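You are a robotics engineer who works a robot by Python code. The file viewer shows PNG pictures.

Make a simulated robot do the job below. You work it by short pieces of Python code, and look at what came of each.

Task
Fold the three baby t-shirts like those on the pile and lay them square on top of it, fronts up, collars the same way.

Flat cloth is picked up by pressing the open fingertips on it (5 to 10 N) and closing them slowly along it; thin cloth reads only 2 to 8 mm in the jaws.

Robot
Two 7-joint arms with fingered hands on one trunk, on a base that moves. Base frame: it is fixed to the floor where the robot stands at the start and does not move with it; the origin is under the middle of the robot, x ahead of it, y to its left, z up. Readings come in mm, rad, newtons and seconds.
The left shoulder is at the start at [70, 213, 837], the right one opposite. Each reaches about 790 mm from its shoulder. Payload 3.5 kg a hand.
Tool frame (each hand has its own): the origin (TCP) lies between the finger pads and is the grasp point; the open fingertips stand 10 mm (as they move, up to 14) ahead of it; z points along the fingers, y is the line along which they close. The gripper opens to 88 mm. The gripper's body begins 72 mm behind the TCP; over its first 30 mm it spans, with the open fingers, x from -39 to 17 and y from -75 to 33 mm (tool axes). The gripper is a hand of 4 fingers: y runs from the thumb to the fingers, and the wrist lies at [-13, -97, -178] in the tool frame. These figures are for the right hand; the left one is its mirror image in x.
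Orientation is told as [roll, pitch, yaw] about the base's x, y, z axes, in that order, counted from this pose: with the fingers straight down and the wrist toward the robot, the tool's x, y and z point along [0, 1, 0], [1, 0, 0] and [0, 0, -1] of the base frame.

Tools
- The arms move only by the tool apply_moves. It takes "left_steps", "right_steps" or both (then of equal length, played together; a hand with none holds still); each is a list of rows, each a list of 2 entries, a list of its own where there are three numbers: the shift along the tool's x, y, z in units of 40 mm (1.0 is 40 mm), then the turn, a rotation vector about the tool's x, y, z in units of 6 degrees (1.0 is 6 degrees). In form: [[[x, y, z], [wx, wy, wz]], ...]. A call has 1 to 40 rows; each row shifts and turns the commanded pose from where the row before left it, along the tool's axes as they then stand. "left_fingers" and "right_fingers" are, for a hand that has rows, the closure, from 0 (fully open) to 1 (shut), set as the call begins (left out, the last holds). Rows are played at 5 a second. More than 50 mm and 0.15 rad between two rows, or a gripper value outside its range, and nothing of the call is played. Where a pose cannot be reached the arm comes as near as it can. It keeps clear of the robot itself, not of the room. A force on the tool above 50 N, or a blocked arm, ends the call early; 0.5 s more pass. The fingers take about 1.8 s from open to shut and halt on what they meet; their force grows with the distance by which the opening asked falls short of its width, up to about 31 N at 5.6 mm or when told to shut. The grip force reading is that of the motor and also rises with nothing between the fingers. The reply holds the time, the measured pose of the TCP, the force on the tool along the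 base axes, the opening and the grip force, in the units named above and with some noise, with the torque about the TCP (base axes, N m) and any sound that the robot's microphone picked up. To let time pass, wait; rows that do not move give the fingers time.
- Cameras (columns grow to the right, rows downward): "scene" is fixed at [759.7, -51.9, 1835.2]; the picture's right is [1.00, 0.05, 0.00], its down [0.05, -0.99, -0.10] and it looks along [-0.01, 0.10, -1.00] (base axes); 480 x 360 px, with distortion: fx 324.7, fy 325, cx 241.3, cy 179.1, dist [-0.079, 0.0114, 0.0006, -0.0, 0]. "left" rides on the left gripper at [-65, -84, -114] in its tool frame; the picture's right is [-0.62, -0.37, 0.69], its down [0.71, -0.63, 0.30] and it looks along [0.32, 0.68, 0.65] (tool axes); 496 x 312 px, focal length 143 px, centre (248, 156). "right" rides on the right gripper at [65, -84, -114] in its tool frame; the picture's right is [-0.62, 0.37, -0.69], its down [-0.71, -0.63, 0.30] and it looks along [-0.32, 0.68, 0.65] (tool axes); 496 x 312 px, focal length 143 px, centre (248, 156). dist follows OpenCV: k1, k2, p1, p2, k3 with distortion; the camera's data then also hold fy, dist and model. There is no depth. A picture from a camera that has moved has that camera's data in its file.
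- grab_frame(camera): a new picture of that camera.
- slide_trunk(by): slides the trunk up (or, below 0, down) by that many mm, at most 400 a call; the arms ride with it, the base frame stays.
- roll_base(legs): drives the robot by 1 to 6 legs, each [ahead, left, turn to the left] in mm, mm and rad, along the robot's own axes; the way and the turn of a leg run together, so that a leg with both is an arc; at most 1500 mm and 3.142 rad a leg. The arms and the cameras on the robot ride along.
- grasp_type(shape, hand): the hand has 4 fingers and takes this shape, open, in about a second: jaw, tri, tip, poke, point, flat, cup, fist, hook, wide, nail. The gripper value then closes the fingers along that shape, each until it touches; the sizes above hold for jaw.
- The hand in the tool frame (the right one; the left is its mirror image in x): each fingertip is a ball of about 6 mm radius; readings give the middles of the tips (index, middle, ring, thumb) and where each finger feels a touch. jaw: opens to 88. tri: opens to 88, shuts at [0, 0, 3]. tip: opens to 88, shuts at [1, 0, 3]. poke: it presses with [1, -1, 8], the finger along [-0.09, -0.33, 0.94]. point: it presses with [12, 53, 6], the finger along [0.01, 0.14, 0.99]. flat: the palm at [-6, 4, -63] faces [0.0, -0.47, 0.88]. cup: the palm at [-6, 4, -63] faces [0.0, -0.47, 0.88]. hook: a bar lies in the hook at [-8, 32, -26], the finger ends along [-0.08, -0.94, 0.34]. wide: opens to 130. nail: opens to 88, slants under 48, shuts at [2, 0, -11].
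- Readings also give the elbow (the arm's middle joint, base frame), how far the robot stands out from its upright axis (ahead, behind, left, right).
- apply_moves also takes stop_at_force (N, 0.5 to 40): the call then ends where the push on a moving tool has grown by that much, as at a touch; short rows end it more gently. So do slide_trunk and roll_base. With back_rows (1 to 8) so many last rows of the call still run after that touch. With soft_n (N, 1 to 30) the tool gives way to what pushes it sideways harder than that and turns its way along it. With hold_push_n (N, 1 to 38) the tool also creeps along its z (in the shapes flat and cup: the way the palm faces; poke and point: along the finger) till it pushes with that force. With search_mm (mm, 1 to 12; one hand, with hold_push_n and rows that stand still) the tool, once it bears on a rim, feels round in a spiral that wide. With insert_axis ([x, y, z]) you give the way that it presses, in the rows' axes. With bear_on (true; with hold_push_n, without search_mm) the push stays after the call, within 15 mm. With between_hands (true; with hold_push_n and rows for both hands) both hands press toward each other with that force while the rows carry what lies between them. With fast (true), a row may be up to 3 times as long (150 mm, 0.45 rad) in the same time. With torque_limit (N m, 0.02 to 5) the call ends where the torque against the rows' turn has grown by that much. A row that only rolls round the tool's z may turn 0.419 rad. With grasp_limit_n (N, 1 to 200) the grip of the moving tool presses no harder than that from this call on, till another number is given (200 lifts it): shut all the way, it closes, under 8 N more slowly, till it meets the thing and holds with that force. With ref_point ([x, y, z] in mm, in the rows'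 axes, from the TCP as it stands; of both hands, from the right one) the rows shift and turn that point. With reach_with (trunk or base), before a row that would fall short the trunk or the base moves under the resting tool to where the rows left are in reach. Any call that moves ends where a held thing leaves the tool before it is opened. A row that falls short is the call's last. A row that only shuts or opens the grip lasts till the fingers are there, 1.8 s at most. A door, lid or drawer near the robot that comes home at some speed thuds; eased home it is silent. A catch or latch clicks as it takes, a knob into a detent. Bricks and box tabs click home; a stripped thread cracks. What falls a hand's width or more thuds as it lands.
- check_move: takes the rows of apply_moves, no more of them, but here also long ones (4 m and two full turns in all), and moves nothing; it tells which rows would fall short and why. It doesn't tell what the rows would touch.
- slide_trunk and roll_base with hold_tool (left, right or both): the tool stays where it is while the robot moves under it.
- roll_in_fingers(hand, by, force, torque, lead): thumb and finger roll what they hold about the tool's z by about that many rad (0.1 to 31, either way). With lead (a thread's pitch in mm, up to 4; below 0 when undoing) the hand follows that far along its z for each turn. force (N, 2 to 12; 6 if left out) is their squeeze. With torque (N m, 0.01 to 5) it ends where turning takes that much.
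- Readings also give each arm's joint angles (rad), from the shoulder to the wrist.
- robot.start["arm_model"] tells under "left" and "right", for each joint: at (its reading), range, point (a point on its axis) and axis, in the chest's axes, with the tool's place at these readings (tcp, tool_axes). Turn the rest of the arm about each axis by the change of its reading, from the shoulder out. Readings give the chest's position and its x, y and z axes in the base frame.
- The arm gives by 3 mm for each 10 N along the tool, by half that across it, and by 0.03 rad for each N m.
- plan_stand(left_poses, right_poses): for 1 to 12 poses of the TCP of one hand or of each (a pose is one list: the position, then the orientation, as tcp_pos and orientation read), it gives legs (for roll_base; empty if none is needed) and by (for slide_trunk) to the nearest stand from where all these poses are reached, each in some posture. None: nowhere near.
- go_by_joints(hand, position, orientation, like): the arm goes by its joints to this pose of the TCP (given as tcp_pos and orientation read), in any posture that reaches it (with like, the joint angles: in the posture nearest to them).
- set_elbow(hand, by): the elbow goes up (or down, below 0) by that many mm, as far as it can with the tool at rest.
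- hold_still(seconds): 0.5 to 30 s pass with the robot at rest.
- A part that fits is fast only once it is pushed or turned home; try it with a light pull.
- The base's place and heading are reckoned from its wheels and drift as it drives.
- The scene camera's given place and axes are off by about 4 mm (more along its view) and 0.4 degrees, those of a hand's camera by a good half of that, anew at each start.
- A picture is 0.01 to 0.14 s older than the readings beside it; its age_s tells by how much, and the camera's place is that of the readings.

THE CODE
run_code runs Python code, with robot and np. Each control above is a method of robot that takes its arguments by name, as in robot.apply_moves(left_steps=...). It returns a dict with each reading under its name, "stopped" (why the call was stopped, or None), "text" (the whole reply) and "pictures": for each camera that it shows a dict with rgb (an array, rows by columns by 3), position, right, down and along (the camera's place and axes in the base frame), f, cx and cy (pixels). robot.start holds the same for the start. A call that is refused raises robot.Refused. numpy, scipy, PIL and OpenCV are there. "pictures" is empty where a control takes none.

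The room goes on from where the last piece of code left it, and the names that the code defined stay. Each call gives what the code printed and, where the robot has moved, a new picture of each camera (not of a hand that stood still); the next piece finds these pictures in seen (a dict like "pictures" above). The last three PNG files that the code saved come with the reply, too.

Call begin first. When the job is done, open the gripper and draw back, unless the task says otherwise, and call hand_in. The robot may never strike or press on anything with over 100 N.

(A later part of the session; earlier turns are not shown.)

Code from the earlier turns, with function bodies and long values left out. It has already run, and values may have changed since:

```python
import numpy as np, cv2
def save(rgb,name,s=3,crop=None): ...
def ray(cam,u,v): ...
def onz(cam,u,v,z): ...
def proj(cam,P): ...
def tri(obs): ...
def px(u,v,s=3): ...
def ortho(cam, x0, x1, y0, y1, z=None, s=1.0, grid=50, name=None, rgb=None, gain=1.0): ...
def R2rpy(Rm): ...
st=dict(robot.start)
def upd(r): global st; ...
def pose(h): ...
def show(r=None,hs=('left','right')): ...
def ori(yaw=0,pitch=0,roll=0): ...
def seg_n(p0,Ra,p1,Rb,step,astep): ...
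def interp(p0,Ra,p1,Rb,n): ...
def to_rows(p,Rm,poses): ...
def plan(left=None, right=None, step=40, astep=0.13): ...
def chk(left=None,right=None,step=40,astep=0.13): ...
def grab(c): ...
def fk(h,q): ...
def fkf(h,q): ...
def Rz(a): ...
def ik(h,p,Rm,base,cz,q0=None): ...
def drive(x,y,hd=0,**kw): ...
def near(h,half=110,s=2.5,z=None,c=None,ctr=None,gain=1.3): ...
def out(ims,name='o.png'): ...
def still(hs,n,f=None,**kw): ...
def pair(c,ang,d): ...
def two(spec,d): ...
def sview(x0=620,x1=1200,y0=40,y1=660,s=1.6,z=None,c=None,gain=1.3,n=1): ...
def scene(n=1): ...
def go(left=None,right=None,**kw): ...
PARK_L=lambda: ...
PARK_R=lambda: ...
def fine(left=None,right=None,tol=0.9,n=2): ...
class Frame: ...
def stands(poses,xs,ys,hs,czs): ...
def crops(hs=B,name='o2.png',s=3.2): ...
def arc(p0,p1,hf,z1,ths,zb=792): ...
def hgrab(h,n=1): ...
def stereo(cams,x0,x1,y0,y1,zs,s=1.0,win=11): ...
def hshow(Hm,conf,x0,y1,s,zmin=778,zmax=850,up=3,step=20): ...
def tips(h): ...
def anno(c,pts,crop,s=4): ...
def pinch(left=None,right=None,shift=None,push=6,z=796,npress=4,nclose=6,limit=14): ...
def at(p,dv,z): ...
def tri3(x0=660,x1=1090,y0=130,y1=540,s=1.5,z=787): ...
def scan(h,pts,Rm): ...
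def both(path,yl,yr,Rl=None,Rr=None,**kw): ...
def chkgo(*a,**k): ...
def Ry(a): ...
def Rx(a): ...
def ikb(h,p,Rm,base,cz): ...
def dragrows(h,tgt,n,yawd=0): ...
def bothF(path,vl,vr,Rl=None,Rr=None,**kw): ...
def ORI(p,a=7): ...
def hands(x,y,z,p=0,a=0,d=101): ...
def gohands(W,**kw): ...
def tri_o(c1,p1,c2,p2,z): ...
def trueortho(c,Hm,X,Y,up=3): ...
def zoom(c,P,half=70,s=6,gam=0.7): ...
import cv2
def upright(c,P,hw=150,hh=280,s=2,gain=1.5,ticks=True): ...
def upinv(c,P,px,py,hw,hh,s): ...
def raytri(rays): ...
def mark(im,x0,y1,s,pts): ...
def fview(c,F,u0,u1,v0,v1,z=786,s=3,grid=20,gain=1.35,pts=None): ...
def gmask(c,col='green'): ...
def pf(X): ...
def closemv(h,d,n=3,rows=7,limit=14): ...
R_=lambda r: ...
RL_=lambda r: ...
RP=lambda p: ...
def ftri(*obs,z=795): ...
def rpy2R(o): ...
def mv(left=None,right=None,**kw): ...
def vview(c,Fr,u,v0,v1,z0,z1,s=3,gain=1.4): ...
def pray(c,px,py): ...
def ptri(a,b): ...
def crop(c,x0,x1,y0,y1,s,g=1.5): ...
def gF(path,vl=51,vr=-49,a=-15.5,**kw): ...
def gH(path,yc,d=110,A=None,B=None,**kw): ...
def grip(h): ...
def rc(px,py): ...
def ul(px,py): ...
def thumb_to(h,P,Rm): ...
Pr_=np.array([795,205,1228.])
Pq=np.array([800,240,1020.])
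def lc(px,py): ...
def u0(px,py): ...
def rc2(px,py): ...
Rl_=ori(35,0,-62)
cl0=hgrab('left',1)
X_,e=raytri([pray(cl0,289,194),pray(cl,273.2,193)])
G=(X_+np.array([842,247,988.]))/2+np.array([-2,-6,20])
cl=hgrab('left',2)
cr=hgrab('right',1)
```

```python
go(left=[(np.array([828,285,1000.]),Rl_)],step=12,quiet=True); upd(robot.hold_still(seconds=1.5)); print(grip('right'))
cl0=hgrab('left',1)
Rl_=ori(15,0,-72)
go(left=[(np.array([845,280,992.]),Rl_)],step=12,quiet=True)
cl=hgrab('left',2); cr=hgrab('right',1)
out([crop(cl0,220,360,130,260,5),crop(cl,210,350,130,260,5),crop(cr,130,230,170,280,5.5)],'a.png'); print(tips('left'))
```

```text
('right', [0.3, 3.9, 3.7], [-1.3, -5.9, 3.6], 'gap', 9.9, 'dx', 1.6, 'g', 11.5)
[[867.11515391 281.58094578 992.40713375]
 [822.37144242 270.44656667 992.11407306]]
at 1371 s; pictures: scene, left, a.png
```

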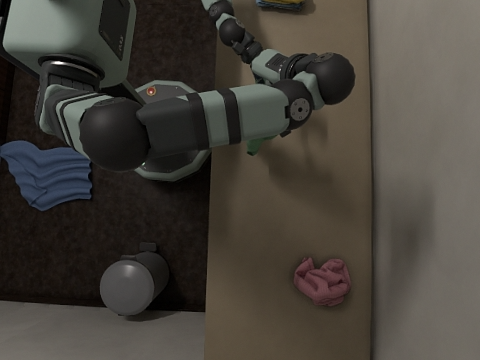

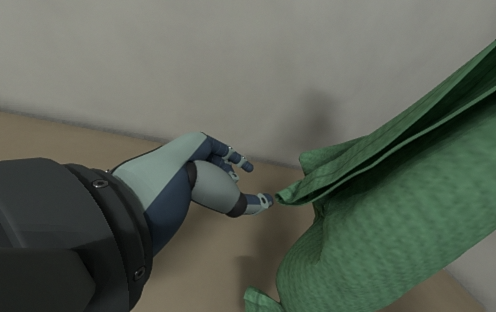

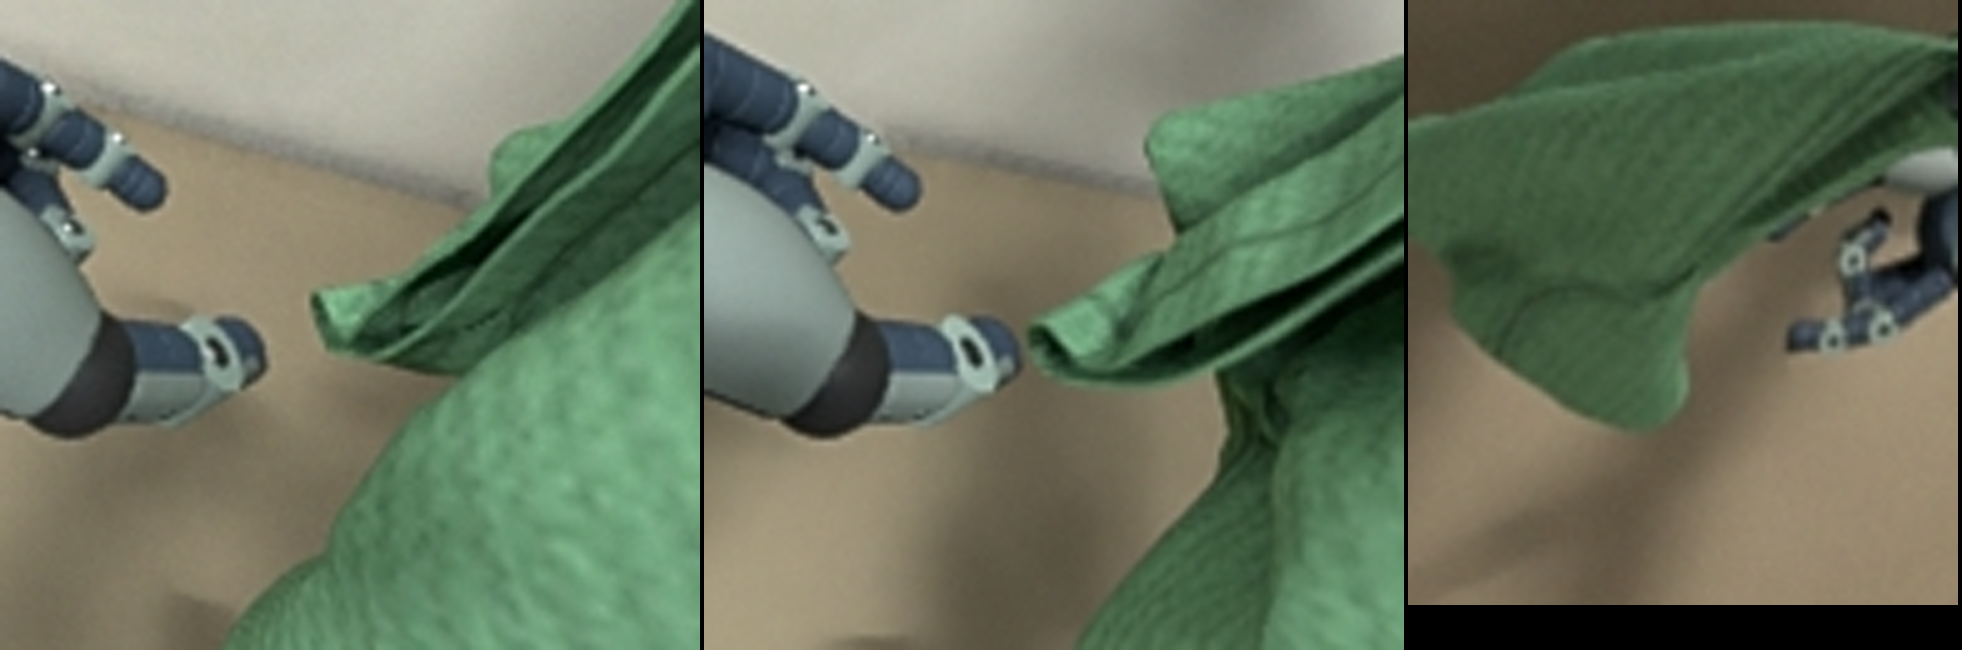

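```python
X_,e=raytri([pray(cl0,284,193.6),pray(cl,277.2,199)]); print(X_,e)
print(raytri([pray(cl0,220+385/5,130+288/5),pray(cl,210+(1100-704)/5,130+290/5)]))
print(raytri([pray(cl0,220+420/5,130+335/5),pray(cl,210+(1170-704)/5,130+380/5)]))
G=X_+np.array([-1,-7,17])
go(left=[(G+[-2,15,0],Rl_)],step=10,quiet=True)
cl=hgrab('left',2); cr=hgrab('right',1)
out([crop(cl,200,340,120,250,6.5),crop(cr,130,230,170,280,7)],'a.png'); print(tips('left'))
```

```text
[844.8 243.9 977.2] [3.3, 3.3]
(array([852.3, 231.1, 989. ]), [1.7, 1.7])
(array([ 822.5,  233.3, 1001.5]), [5.7, 5.7])
[[865.11515391 255.78094578 992.80713375]
 [820.37144242 244.64656667 992.51407306]]
at 1375 s; pictures: scene, left, a.png
```

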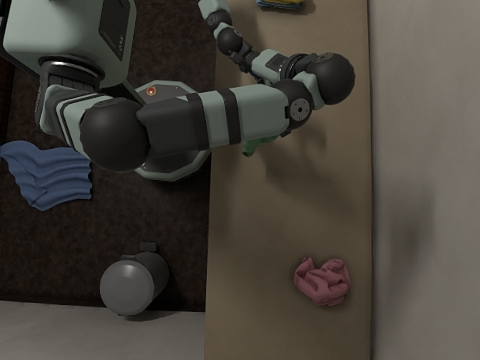

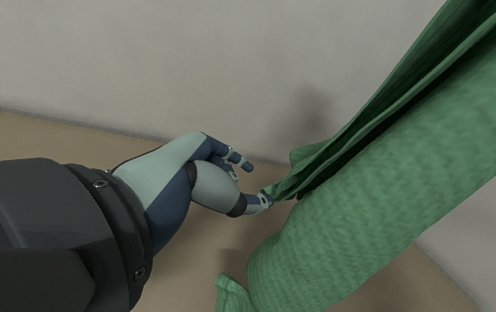

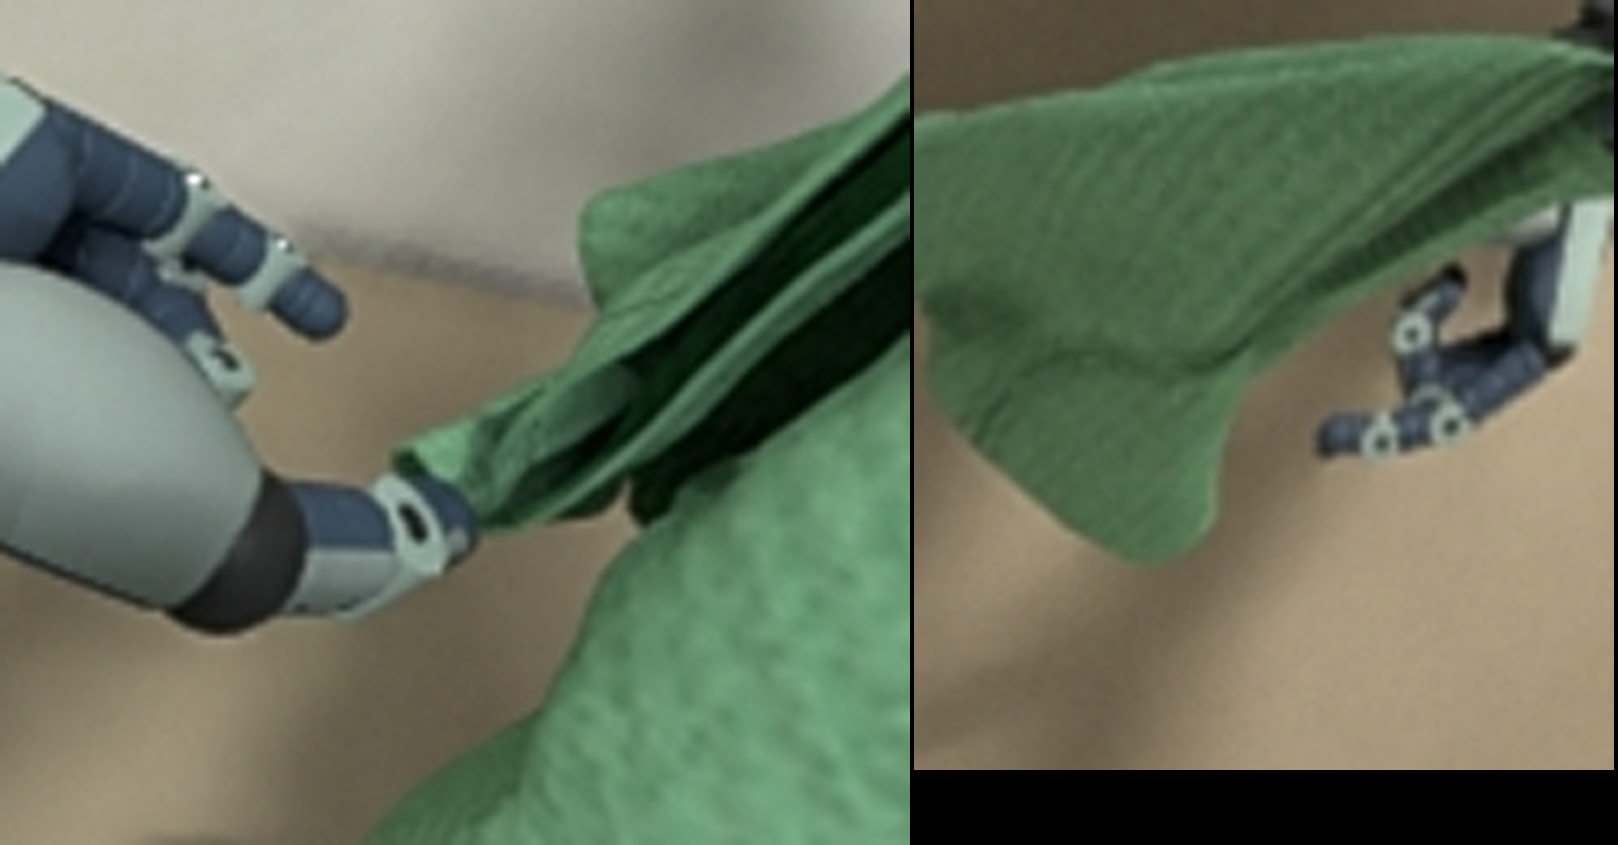

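```python
go(left=[(np.array([838,272,996.]),Rl_)],step=12,lf=0.45,quiet=True); upd(robot.hold_still(seconds=1.0))
ims=[hgrab('left',1)]; rs=[hgrab('right',1)]
go(left=[(np.array([839,243,999.]),Rl_)],step=10,quiet=True)
ims.append(hgrab('left',2)); rs.append(hgrab('right',1))
out([crop(q,200,340,120,250,6.5) for q in ims],'a.png'); out([crop(q,130,230,170,280,7) for q in rs],'b.png'); print(tips('left'),grip('right'))
for q in ims: print(proj(q,np.array([[842,247,988.]])))
```

```text
[[867.64915426 247.68274194 998.22209567]
 [808.74751875 231.44097291 998.0424489 ]] ('right', [0.3, 3.9, 3.7], [0.0, -6.0, 4.0], 'gap', 9.9, 'dx', 0.3, 'g', 12.2)
[[272.10054364 188.2529744 ]]
[[248.04925076 186.90790533]]
at 1381 s; pictures: scene, left, a.png, b.png
```

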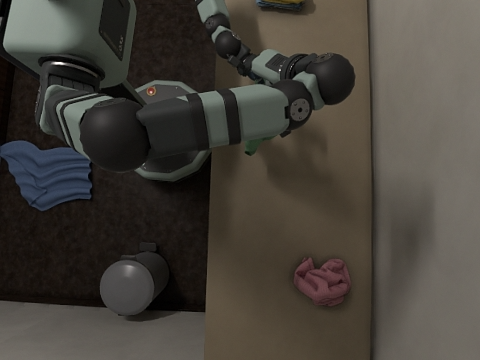

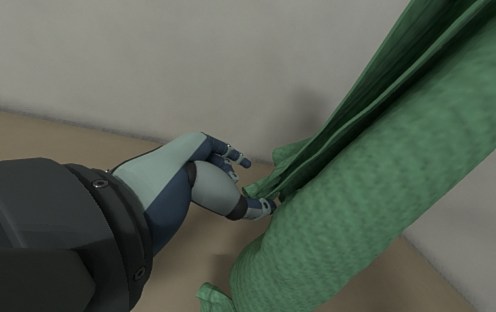

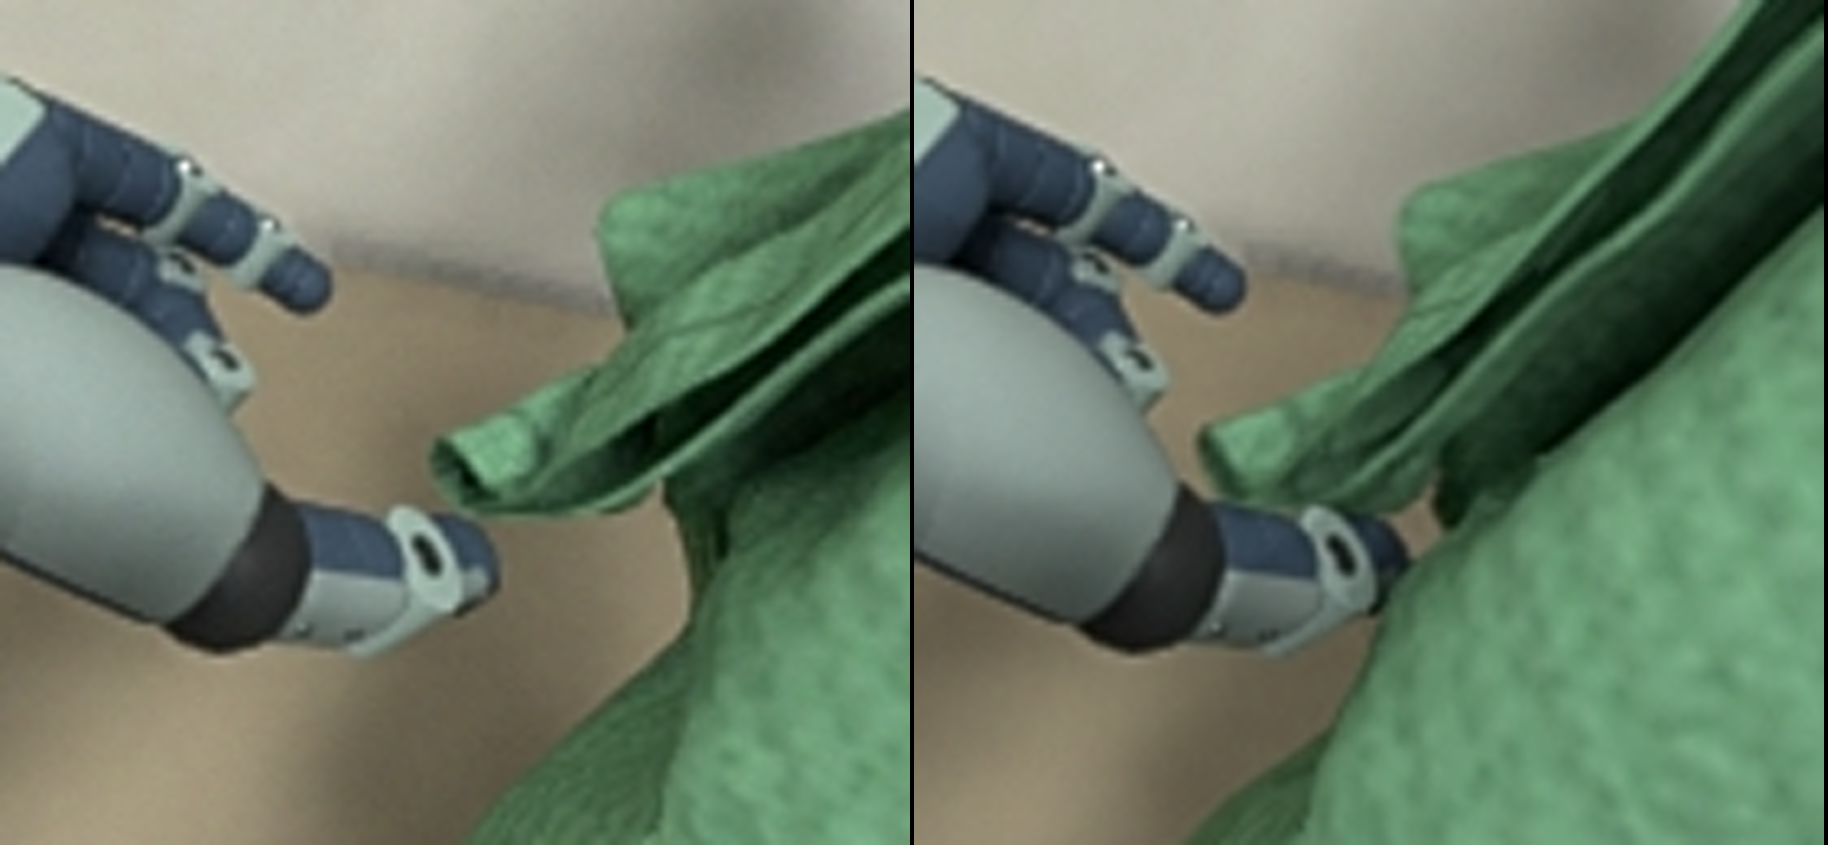

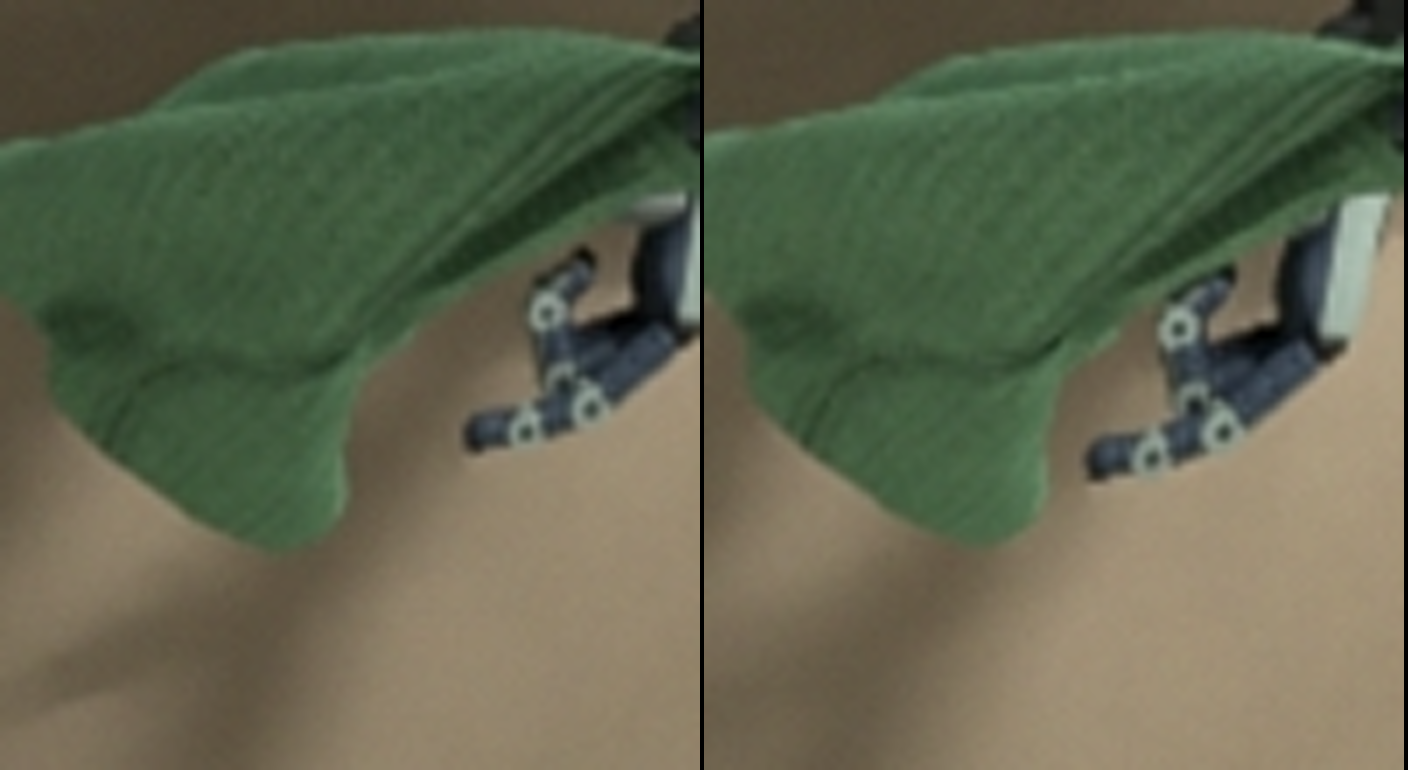

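```python
import inspect
closemv('left',[0,-3,2],n=3,rows=10,limit=12)
show()
print(grip('left'),grip('right'))
```

```text
t 1385.6 stopped None base [343.6, 338.3, 0.011] chestz 1243.4
  left [838.8, 239.7, 1001.3] [-72.3  -0.2  15.2] F [-0.1, -0.2, -0.1] w 0.0 g 11.3
[[-2.2, 3.3, 2.9], [-0.3, -9.7, 3.9]]
t 1385.6 stopped None base [343.6, 338.3, 0.011] chestz 1243.4
  left [838.8, 239.7, 1001.3] [-72.3  -0.2  15.2] F [-0.1, -0.2, -0.1] w 0.0 g 11.3
  right [796.6, 205.6, 1228.1] [1.000e-01 2.000e-01 1.401e+02] F [-0.6, 0.0, -0.7] w 0.4 g 12.3
('left', [-2.2, 3.3, 2.9], [-0.3, -9.7, 3.9], 'gap', 13.2, 'dx', -1.9, 'g', 11.3) ('right', [0.3, 3.9, 3.7], [0.0, -6.0, 4.0], 'gap', 9.9, 'dx', 0.3, 'g', 12.3)
at 1386 s; pictures: scene, left
```

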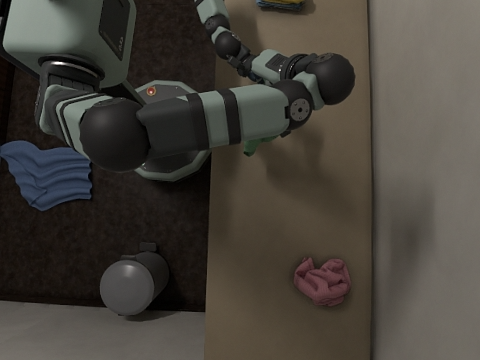

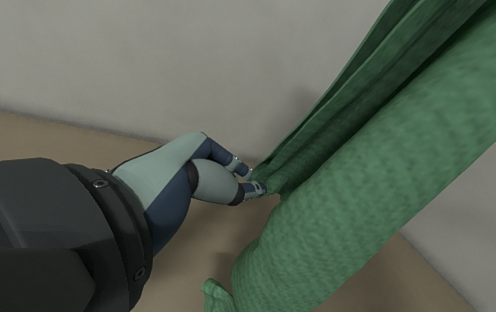

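```python
cl=hgrab('left',3); cr=hgrab('right',3)
out([crop(cl,200,330,120,240,7)],'a.png')
out([cv2.resize(cr['rgb'],None,fx=3,fy=3,interpolation=cv2.INTER_CUBIC)],'b.png')
print(st.keys())
print(st['left_touches'] if 'left_touches' in st else None)
print(st['left_joints'] if 'left_joints' in st else None)
```

```text
dict_keys(['stopped', 'text', 'time_s', 'left_tcp_pos', 'left_orientation', 'left_contact_force', 'left_ft_torque', 'left_width', 'left_grip_force', 'left_shape', 'left_fingertips', 'left_joint angles', 'left_elbow', 'right_tcp_pos', 'right_orientation', 'right_contact_force', 'right_ft_torque', 'right_width', 'right_grip_force', 'right_shape', 'right_fingertips', 'right_joint angles', 'right_elbow', 'trunk travel left (down, up)', 'robot x, y, heading', 'stands out', 'chest position', 'chest axes', 'pictures', 'arm_model', 'right hand out of reach, approached as far as the arm can', "right joints allow a turn about the tool's z of", "left joints allow a turn about the tool's z of", 'stopped in row 11 (right hand)', 'left_mean force', 'right_mean force', 'stops so far', 'stopped in row 7 (left hand)', 'left_touch', 'stopped in row 5 (left hand)'])
None
None
at 1389 s; pictures: a.png, b.png
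```

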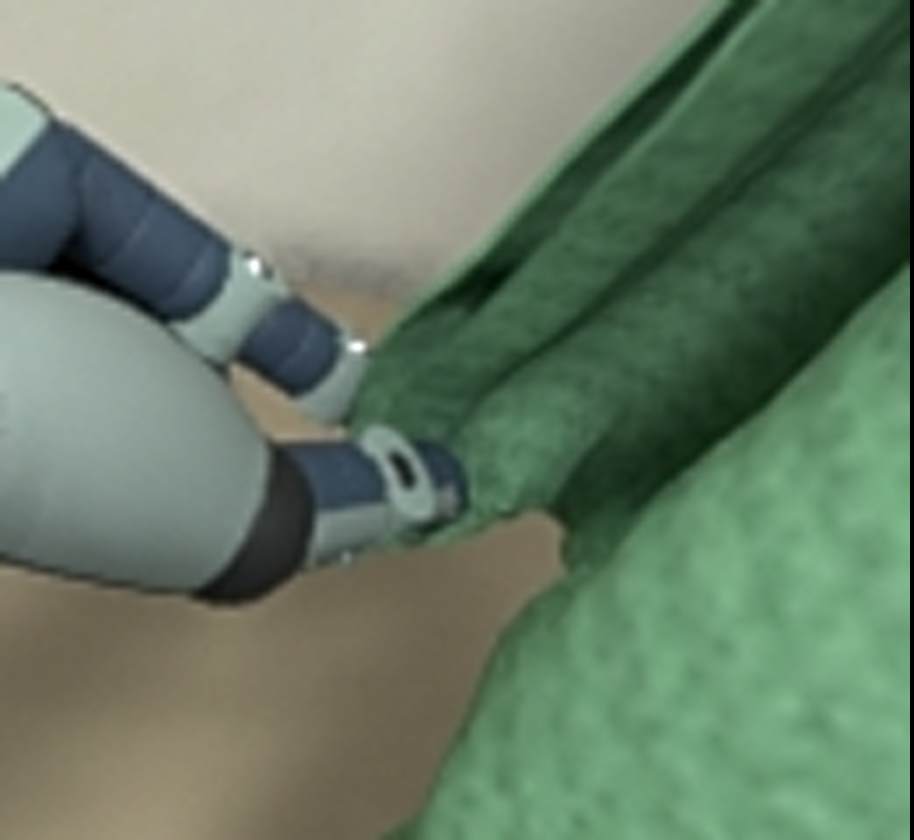

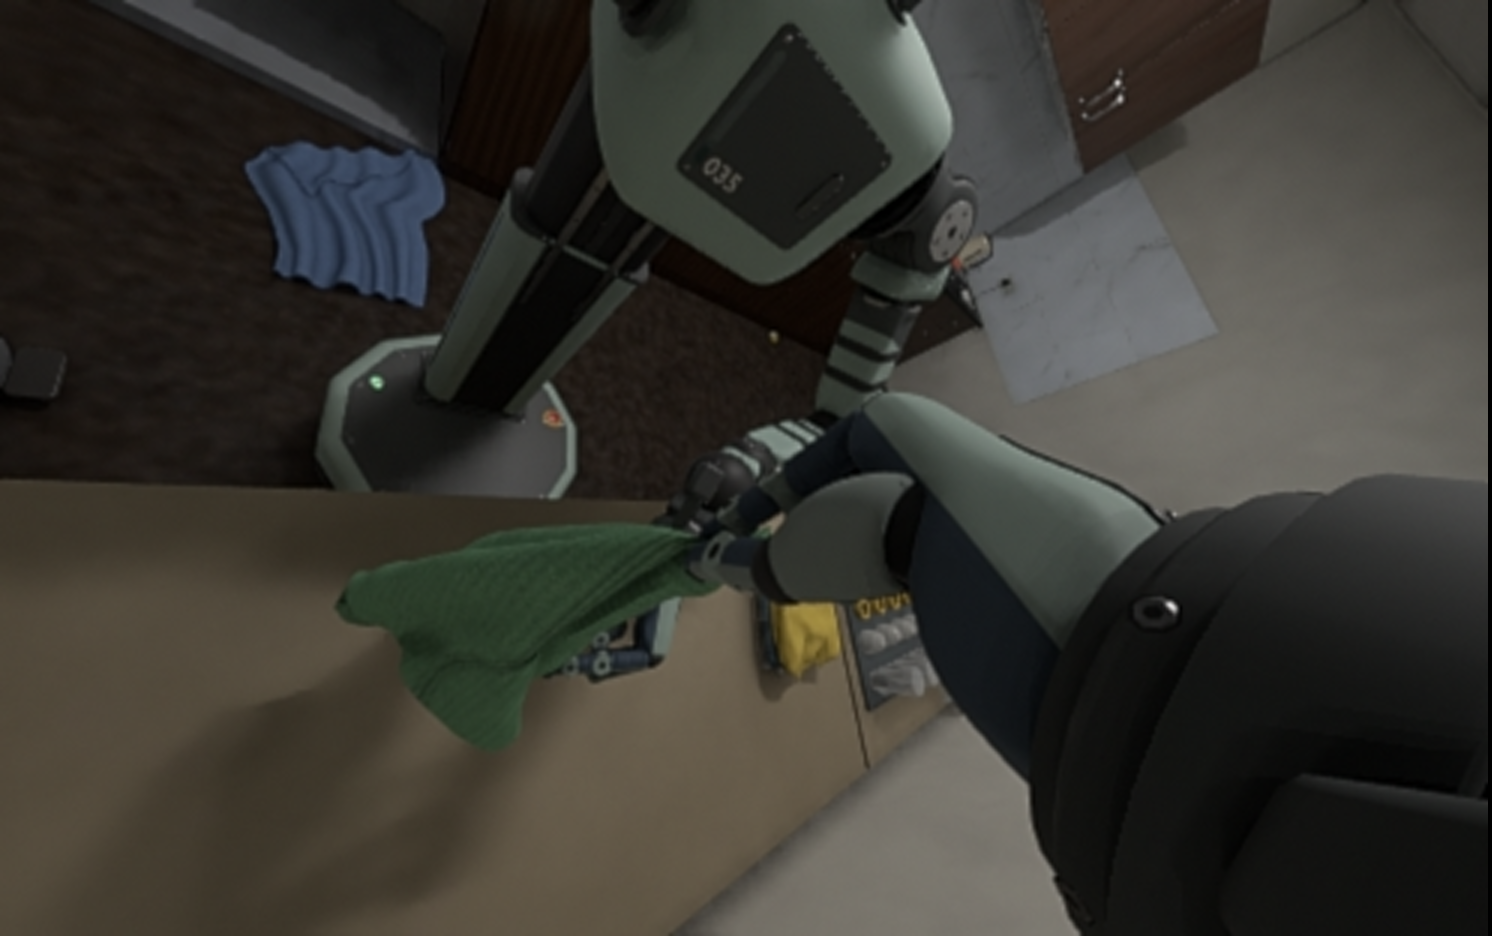

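```python
Lw=[];Rw=[]
for ang,rr,lx,yaw_r,yl in [(25,222,830,130,10),(45,220,815,120,5),(65,218,800,110,0),(90,215,790,100,-6)]:
    pr=np.array([793,212,1228-ang/90*28])
    pl=np.array([lx,pr[1]+rr*np.sin(np.radians(ang)),pr[2]-rr*np.cos(np.radians(ang))])
    Lw.append((pl,ori(yl,0,-72+ang/90*47))); Rw.append((pr,ori(yaw_r,0,ang/90*8)))
print(chk(left=Lw,right=Rw)['text'][-400:])
go(left=Lw,right=Rw,step=20)
print(grip('left'),grip('right'))
cl=hgrab('left',2); cr=hgrab('right',2)
out([cv2.resize(cl['rgb'],None,fx=2,fy=2,interpolation=cv2.INTER_CUBIC),cv2.resize(cr['rgb'],None,fx=2,fy=2,interpolation=cv2.INTER_CUBIC)],'b.png')
```

```text
every row is in reach
left fingertips at the last pose, as now bent (base frame): [[793.0, 425.0, 1197.0], [791.0, 455.0, 1241.0], [790.0, 470.0, 1240.0], [780.0, 428.0, 1197.0]]
right fingertips at the last pose, as now bent (base frame): [[791.0, 216.0, 1196.0], [807.0, 213.0, 1248.0], [822.0, 214.0, 1252.0], [794.0, 206.0, 1196.0]]
t 1396.1 stopped None base [343.6, 338.3, 0.011] chestz 1243.2
  left [789.8, 427.9, 1200.9] [-25.2   0.   -5.7] F [0.0, -1.2, -0.3] w 0.0 g 11.7
  right [791.4, 213.0, 1200.4] [ 7.8 -0.2 99.8] F [0.5, 0.3, -0.1] w 0.4 g 12.0
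  real s 44
('left', [-0.8, 3.7, 2.7], [-0.3, -9.7, 3.9], 'gap', 13.5, 'dx', -0.5, 'g', 11.7) ('right', [0.3, 3.9, 3.7], [-0.9, -6.4, 2.6], 'gap', 10.4, 'dx', 1.2, 'g', 12.0)
at 1396 s; pictures: scene, right, left, b.png
```

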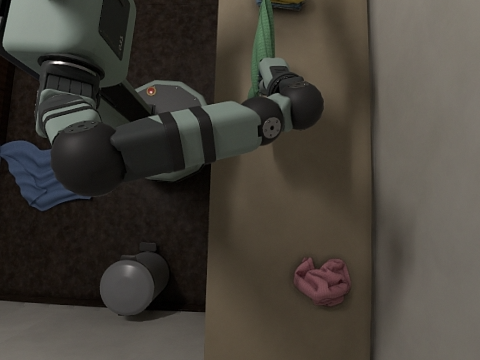

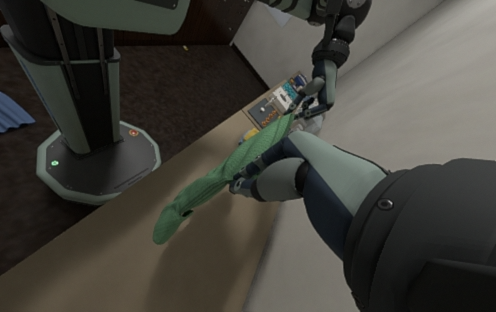

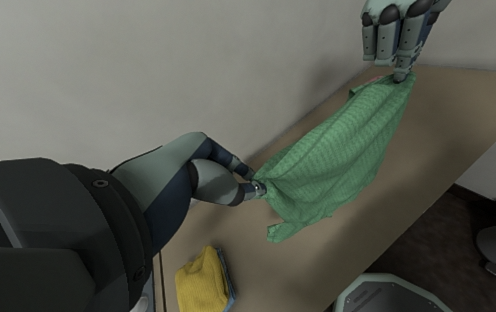

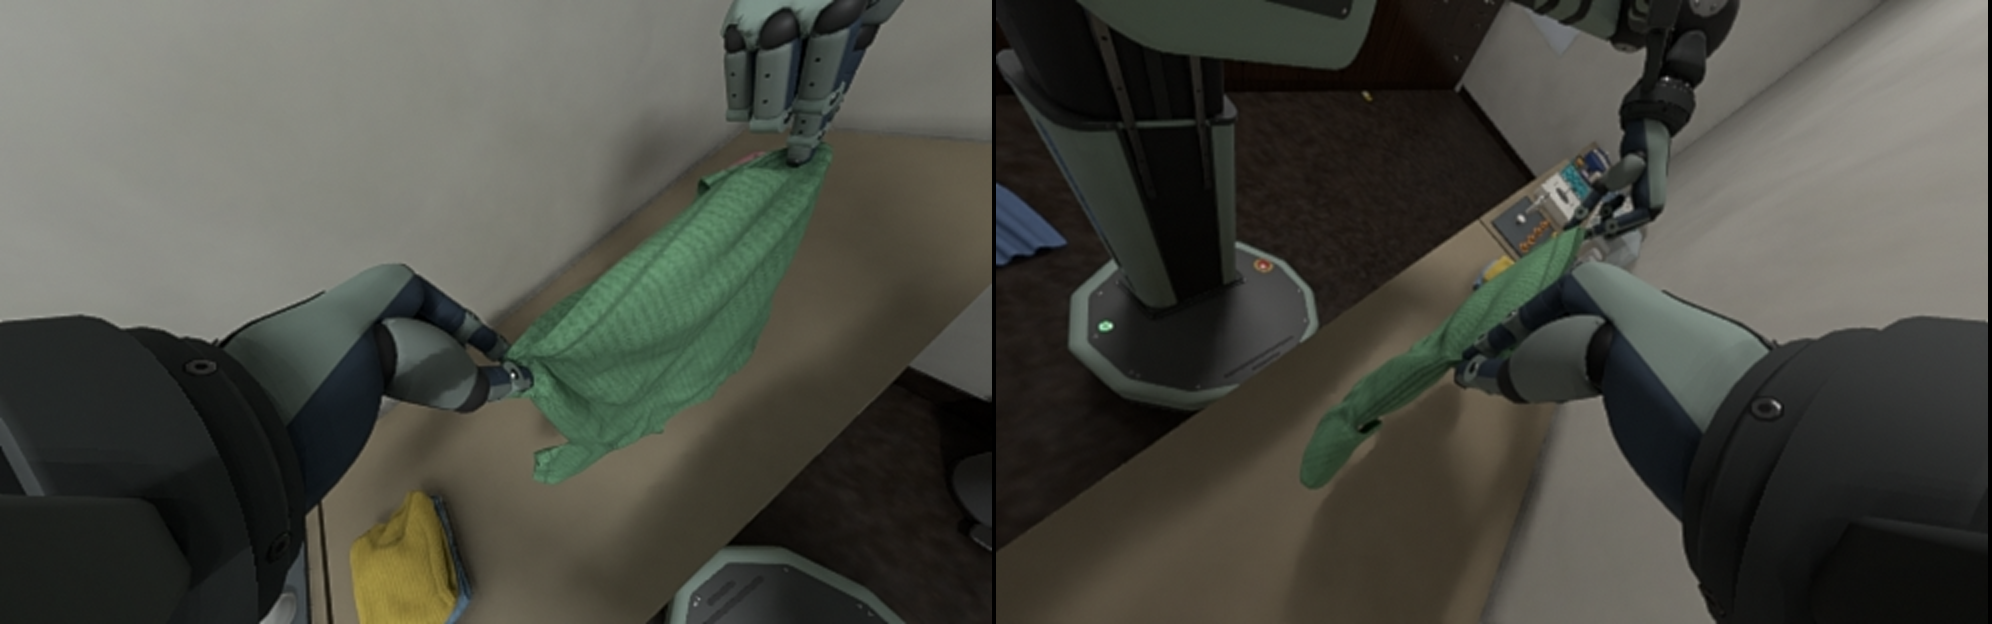

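```python
A=ori(-6,0,-25); B=ori(95,0,8)
go(left=[(np.array([780,430,1205]),A)],right=[(np.array([780,212,1175]),B)],step=20,quiet=True)
drive(180,325,0)
show()
r=upd(robot.slide_trunk(by=-200)); show()
print(grip('left'),grip('right'))
cl=hgrab('left',2); cr=hgrab('right',2)
out([cv2.resize(cl['rgb'],None,fx=2,fy=2,interpolation=cv2.INTER_CUBIC),cv2.resize(cr['rgb'],None,fx=2,fy=2,interpolation=cv2.INTER_CUBIC)],'b.png')
```

```text
base [175.9, 325.1, 0.015] None
t 1400.9 stopped None base [175.9, 325.1, 0.015] chestz 1244.0
  left [611.7, 416.6, 1206.3] [-24.6   0.   -6.2] F [0.0, -0.9, 0.2] w 0.0 g 12.3
  right [614.3, 197.2, 1174.6] [ 7.9 -0.3 95. ] F [0.1, 0.2, 0.3] w 0.4 g 12.0
t 1403.9 stopped None base [175.9, 325.1, 0.015] chestz 1044.3
  left [612.6, 416.6, 1004.4] [-24.5   0.2  -6.2] F [0.0, 0.4, -0.6] w 0.0 g 12.2
  right [615.8, 197.6, 975.5] [ 8.1 -0.1 94.9] F [-0.1, 0.1, -0.6] w 0.4 g 12.1
('left', [-0.8, 3.7, 2.7], [-0.3, -9.7, 3.9], 'gap', 13.5, 'dx', -0.5, 'g', 12.2) ('right', [0.3, 3.9, 3.7], [-0.9, -6.4, 2.6], 'gap', 10.4, 'dx', 1.2, 'g', 12.1)
at 1404 s; pictures: scene, right, left, b.png
```

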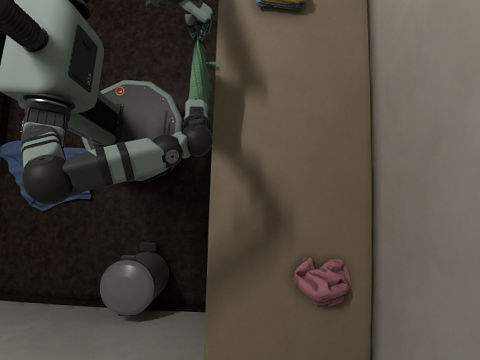

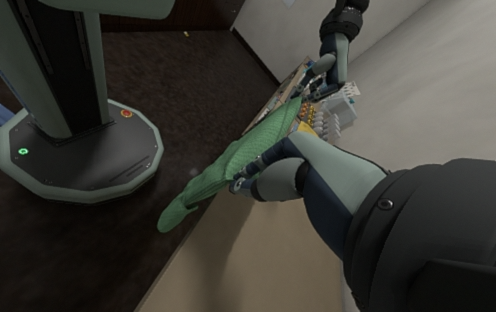

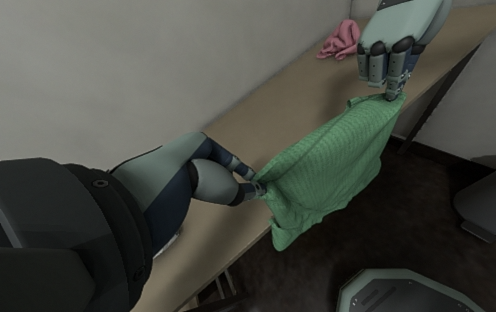

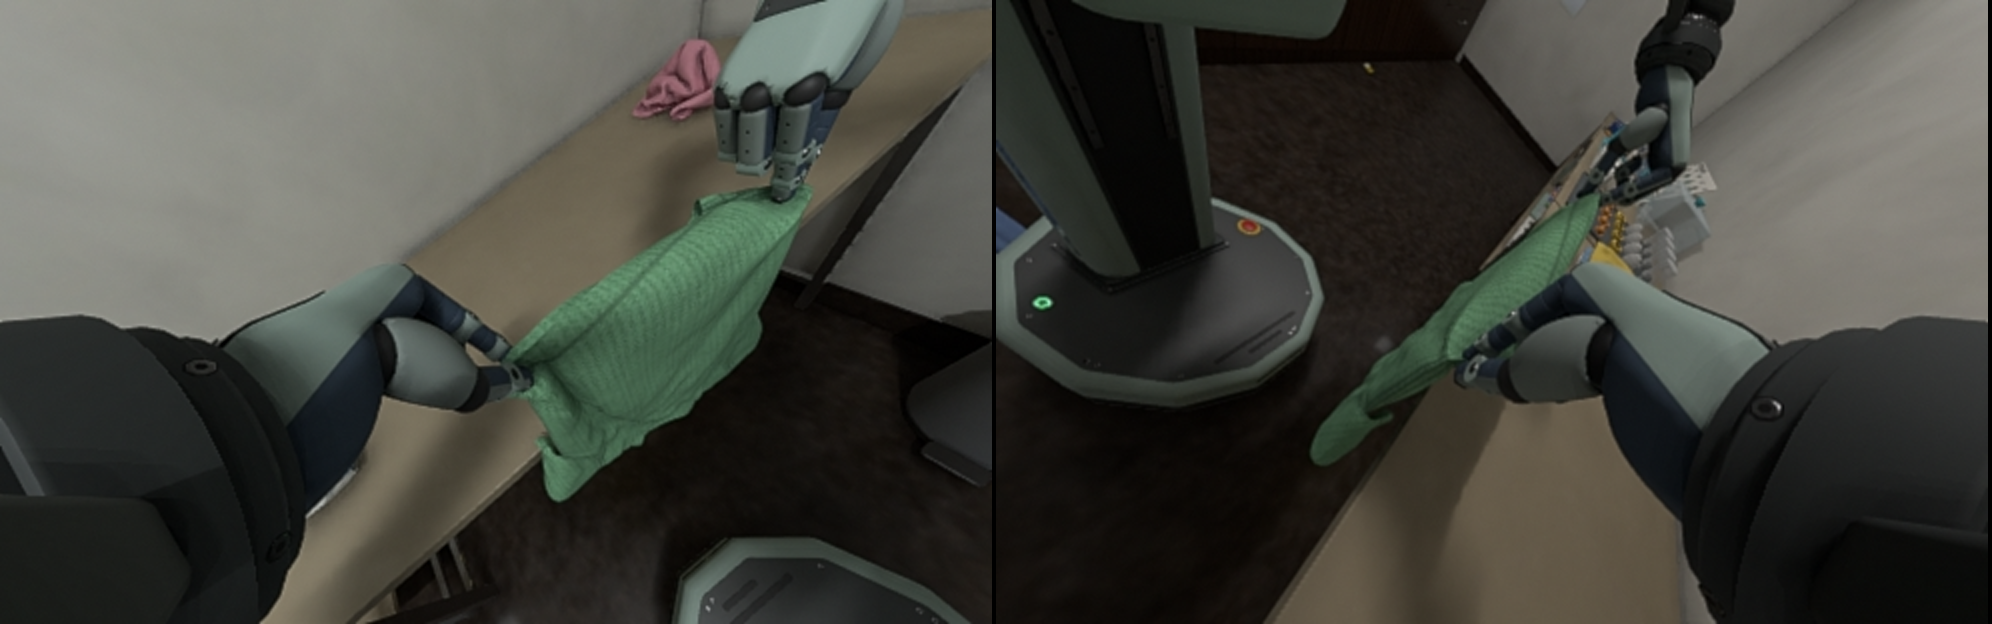

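```python
Lp=[(630,960),(700,880),(790,832)]
Rp=[(628,930),(675,862),(757,826)]
Lw=[(np.array([x,432,z]),A) for x,z in Lp]; Rw=[(np.array([x,212,z]),ori(y_,0,8)) for (x,z),y_ in zip(Rp,(93,90,88))]
print(chk(left=Lw,right=Rw)['text'][:300])
go(left=Lw,right=Rw,step=18)
print(grip('left'),grip('right'))
cl=hgrab('left',2); cr=hgrab('right',2)
out([cv2.resize(cl['rgb'],None,fx=2,fy=2,interpolation=cv2.INTER_CUBIC),cv2.resize(cr['rgb'],None,fx=2,fy=2,interpolation=cv2.INTER_CUBIC)],'b.png')
```

```text
every row is in reach
left fingertips at the last pose, as now bent (base frame): [[795.0, 429.0, 830.0], [793.0, 459.0, 874.0], [792.0, 474.0, 873.0], [782.0, 432.0, 830.0]]
right fingertips at the last pose, as now bent (base frame): [[756.0, 217.0, 822.0], [771.0, 210.0, 873.0], [786.0, 208.0, 87
t 1408.8 stopped None base [175.9, 325.1, 0.015] chestz 1041.1
  left [792.5, 430.3, 831.3] [-25.   -0.1  -6. ] F [0.0, -1.9, 0.5] w 0.0 g 11.9
  right [759.6, 212.8, 825.5] [ 7.8 -0.1 88. ] F [-0.5, 0.4, -0.3] w 0.4 g 11.5
  real s 36
('left', [-0.8, 3.7, 2.7], [-0.3, -9.7, 3.9], 'gap', 13.5, 'dx', -0.5, 'g', 11.9) ('right', [0.3, 3.9, 3.7], [-0.9, -6.4, 2.6], 'gap', 10.4, 'dx', 1.2, 'g', 11.5)
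at 1409 s; pictures: scene, right, left, b.png
```

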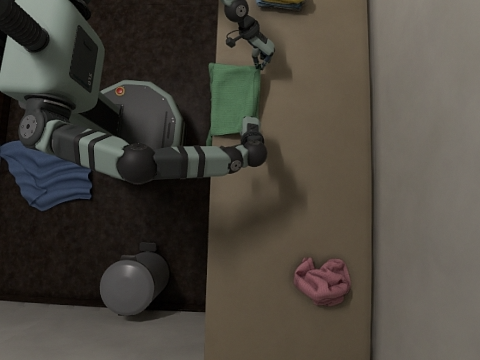

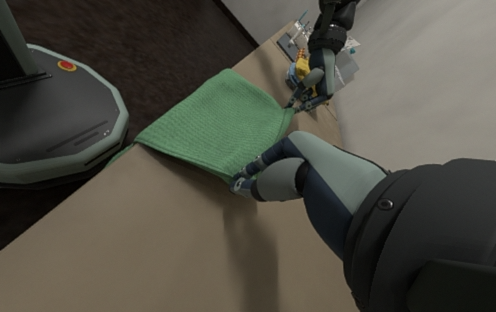

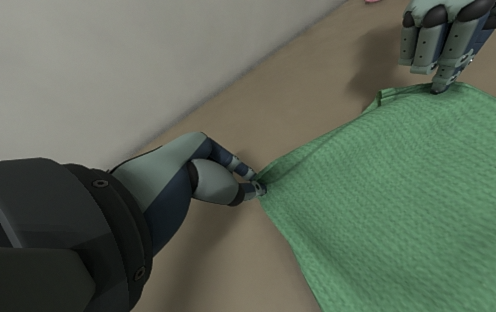

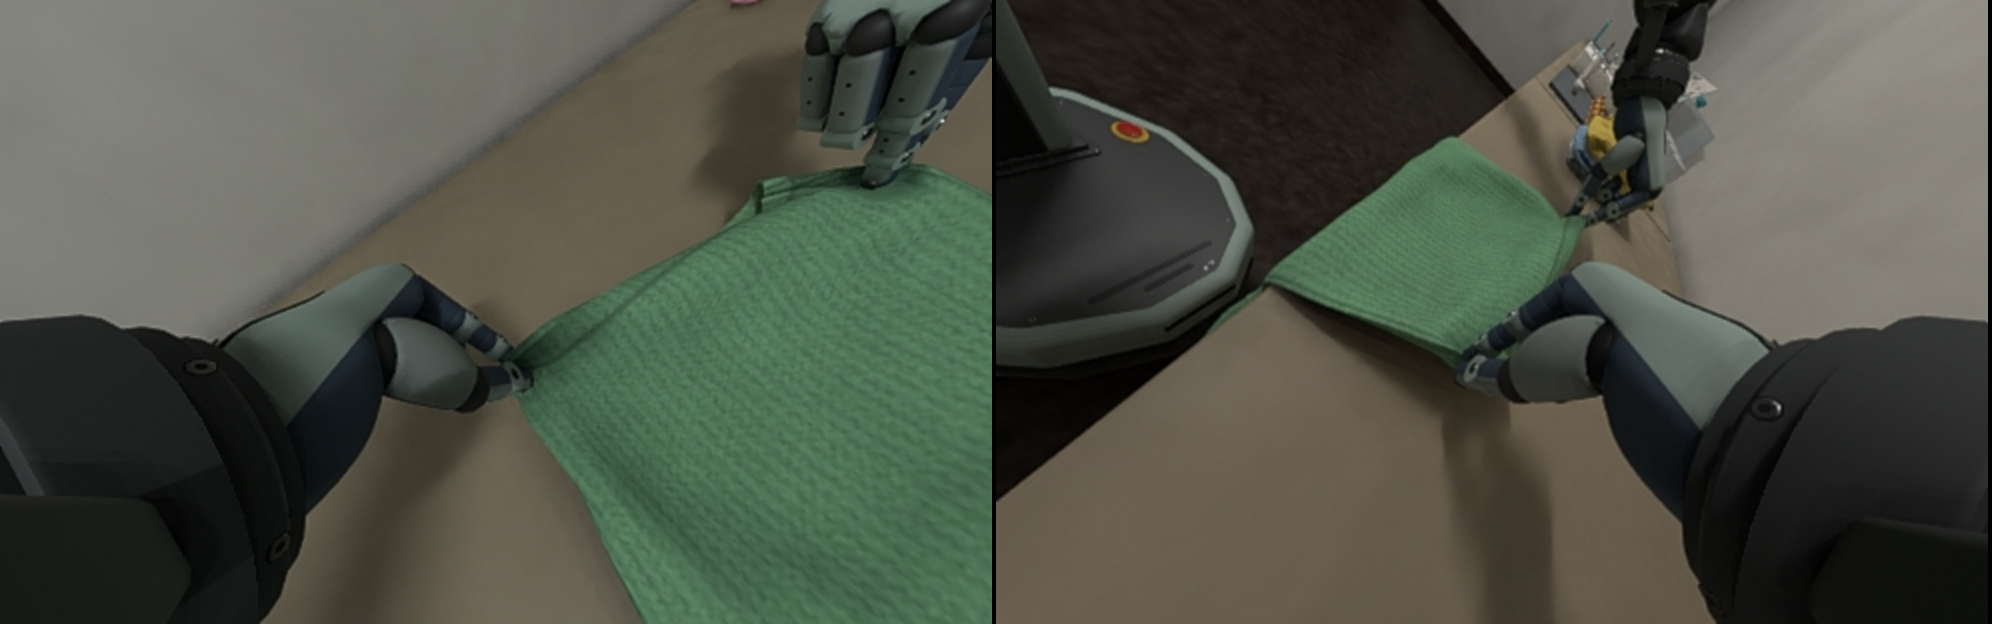

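```python
drive(345,325,0.86)
show()
print(grip('left'),grip('right'))
out([sview(600,1100,60,580,3,785)],'a.png')
cl=hgrab('left',2); cr=hgrab('right',2)
out([cv2.resize(cl['rgb'],None,fx=2,fy=2,interpolation=cv2.INTER_CUBIC),cv2.resize(cr['rgb'],None,fx=2,fy=2,interpolation=cv2.INTER_CUBIC)],'b.png')
```

```text
base [345.7, 321.7, 0.017] None
t 1412.5 stopped None base [345.7, 321.7, 0.017] chestz 1042.2
  left [962.4, 432.9, 833.3] [-25.   -0.2  -5.7] F [-0.2, -0.5, -0.2] w 0.0 g 11.8
  right [929.4, 213.4, 826.0] [ 7.7  0.  88.2] F [0.5, -0.2, 0.0] w 0.4 g 12.0
('left', [-0.8, 3.7, 2.7], [-0.3, -9.7, 3.9], 'gap', 13.5, 'dx', -0.5, 'g', 11.8) ('right', [0.3, 3.9, 3.7], [-0.9, -6.4, 2.6], 'gap', 10.4, 'dx', 1.2, 'g', 12.0)
at 1413 s; pictures: scene, right, left, a.png, b.png
```

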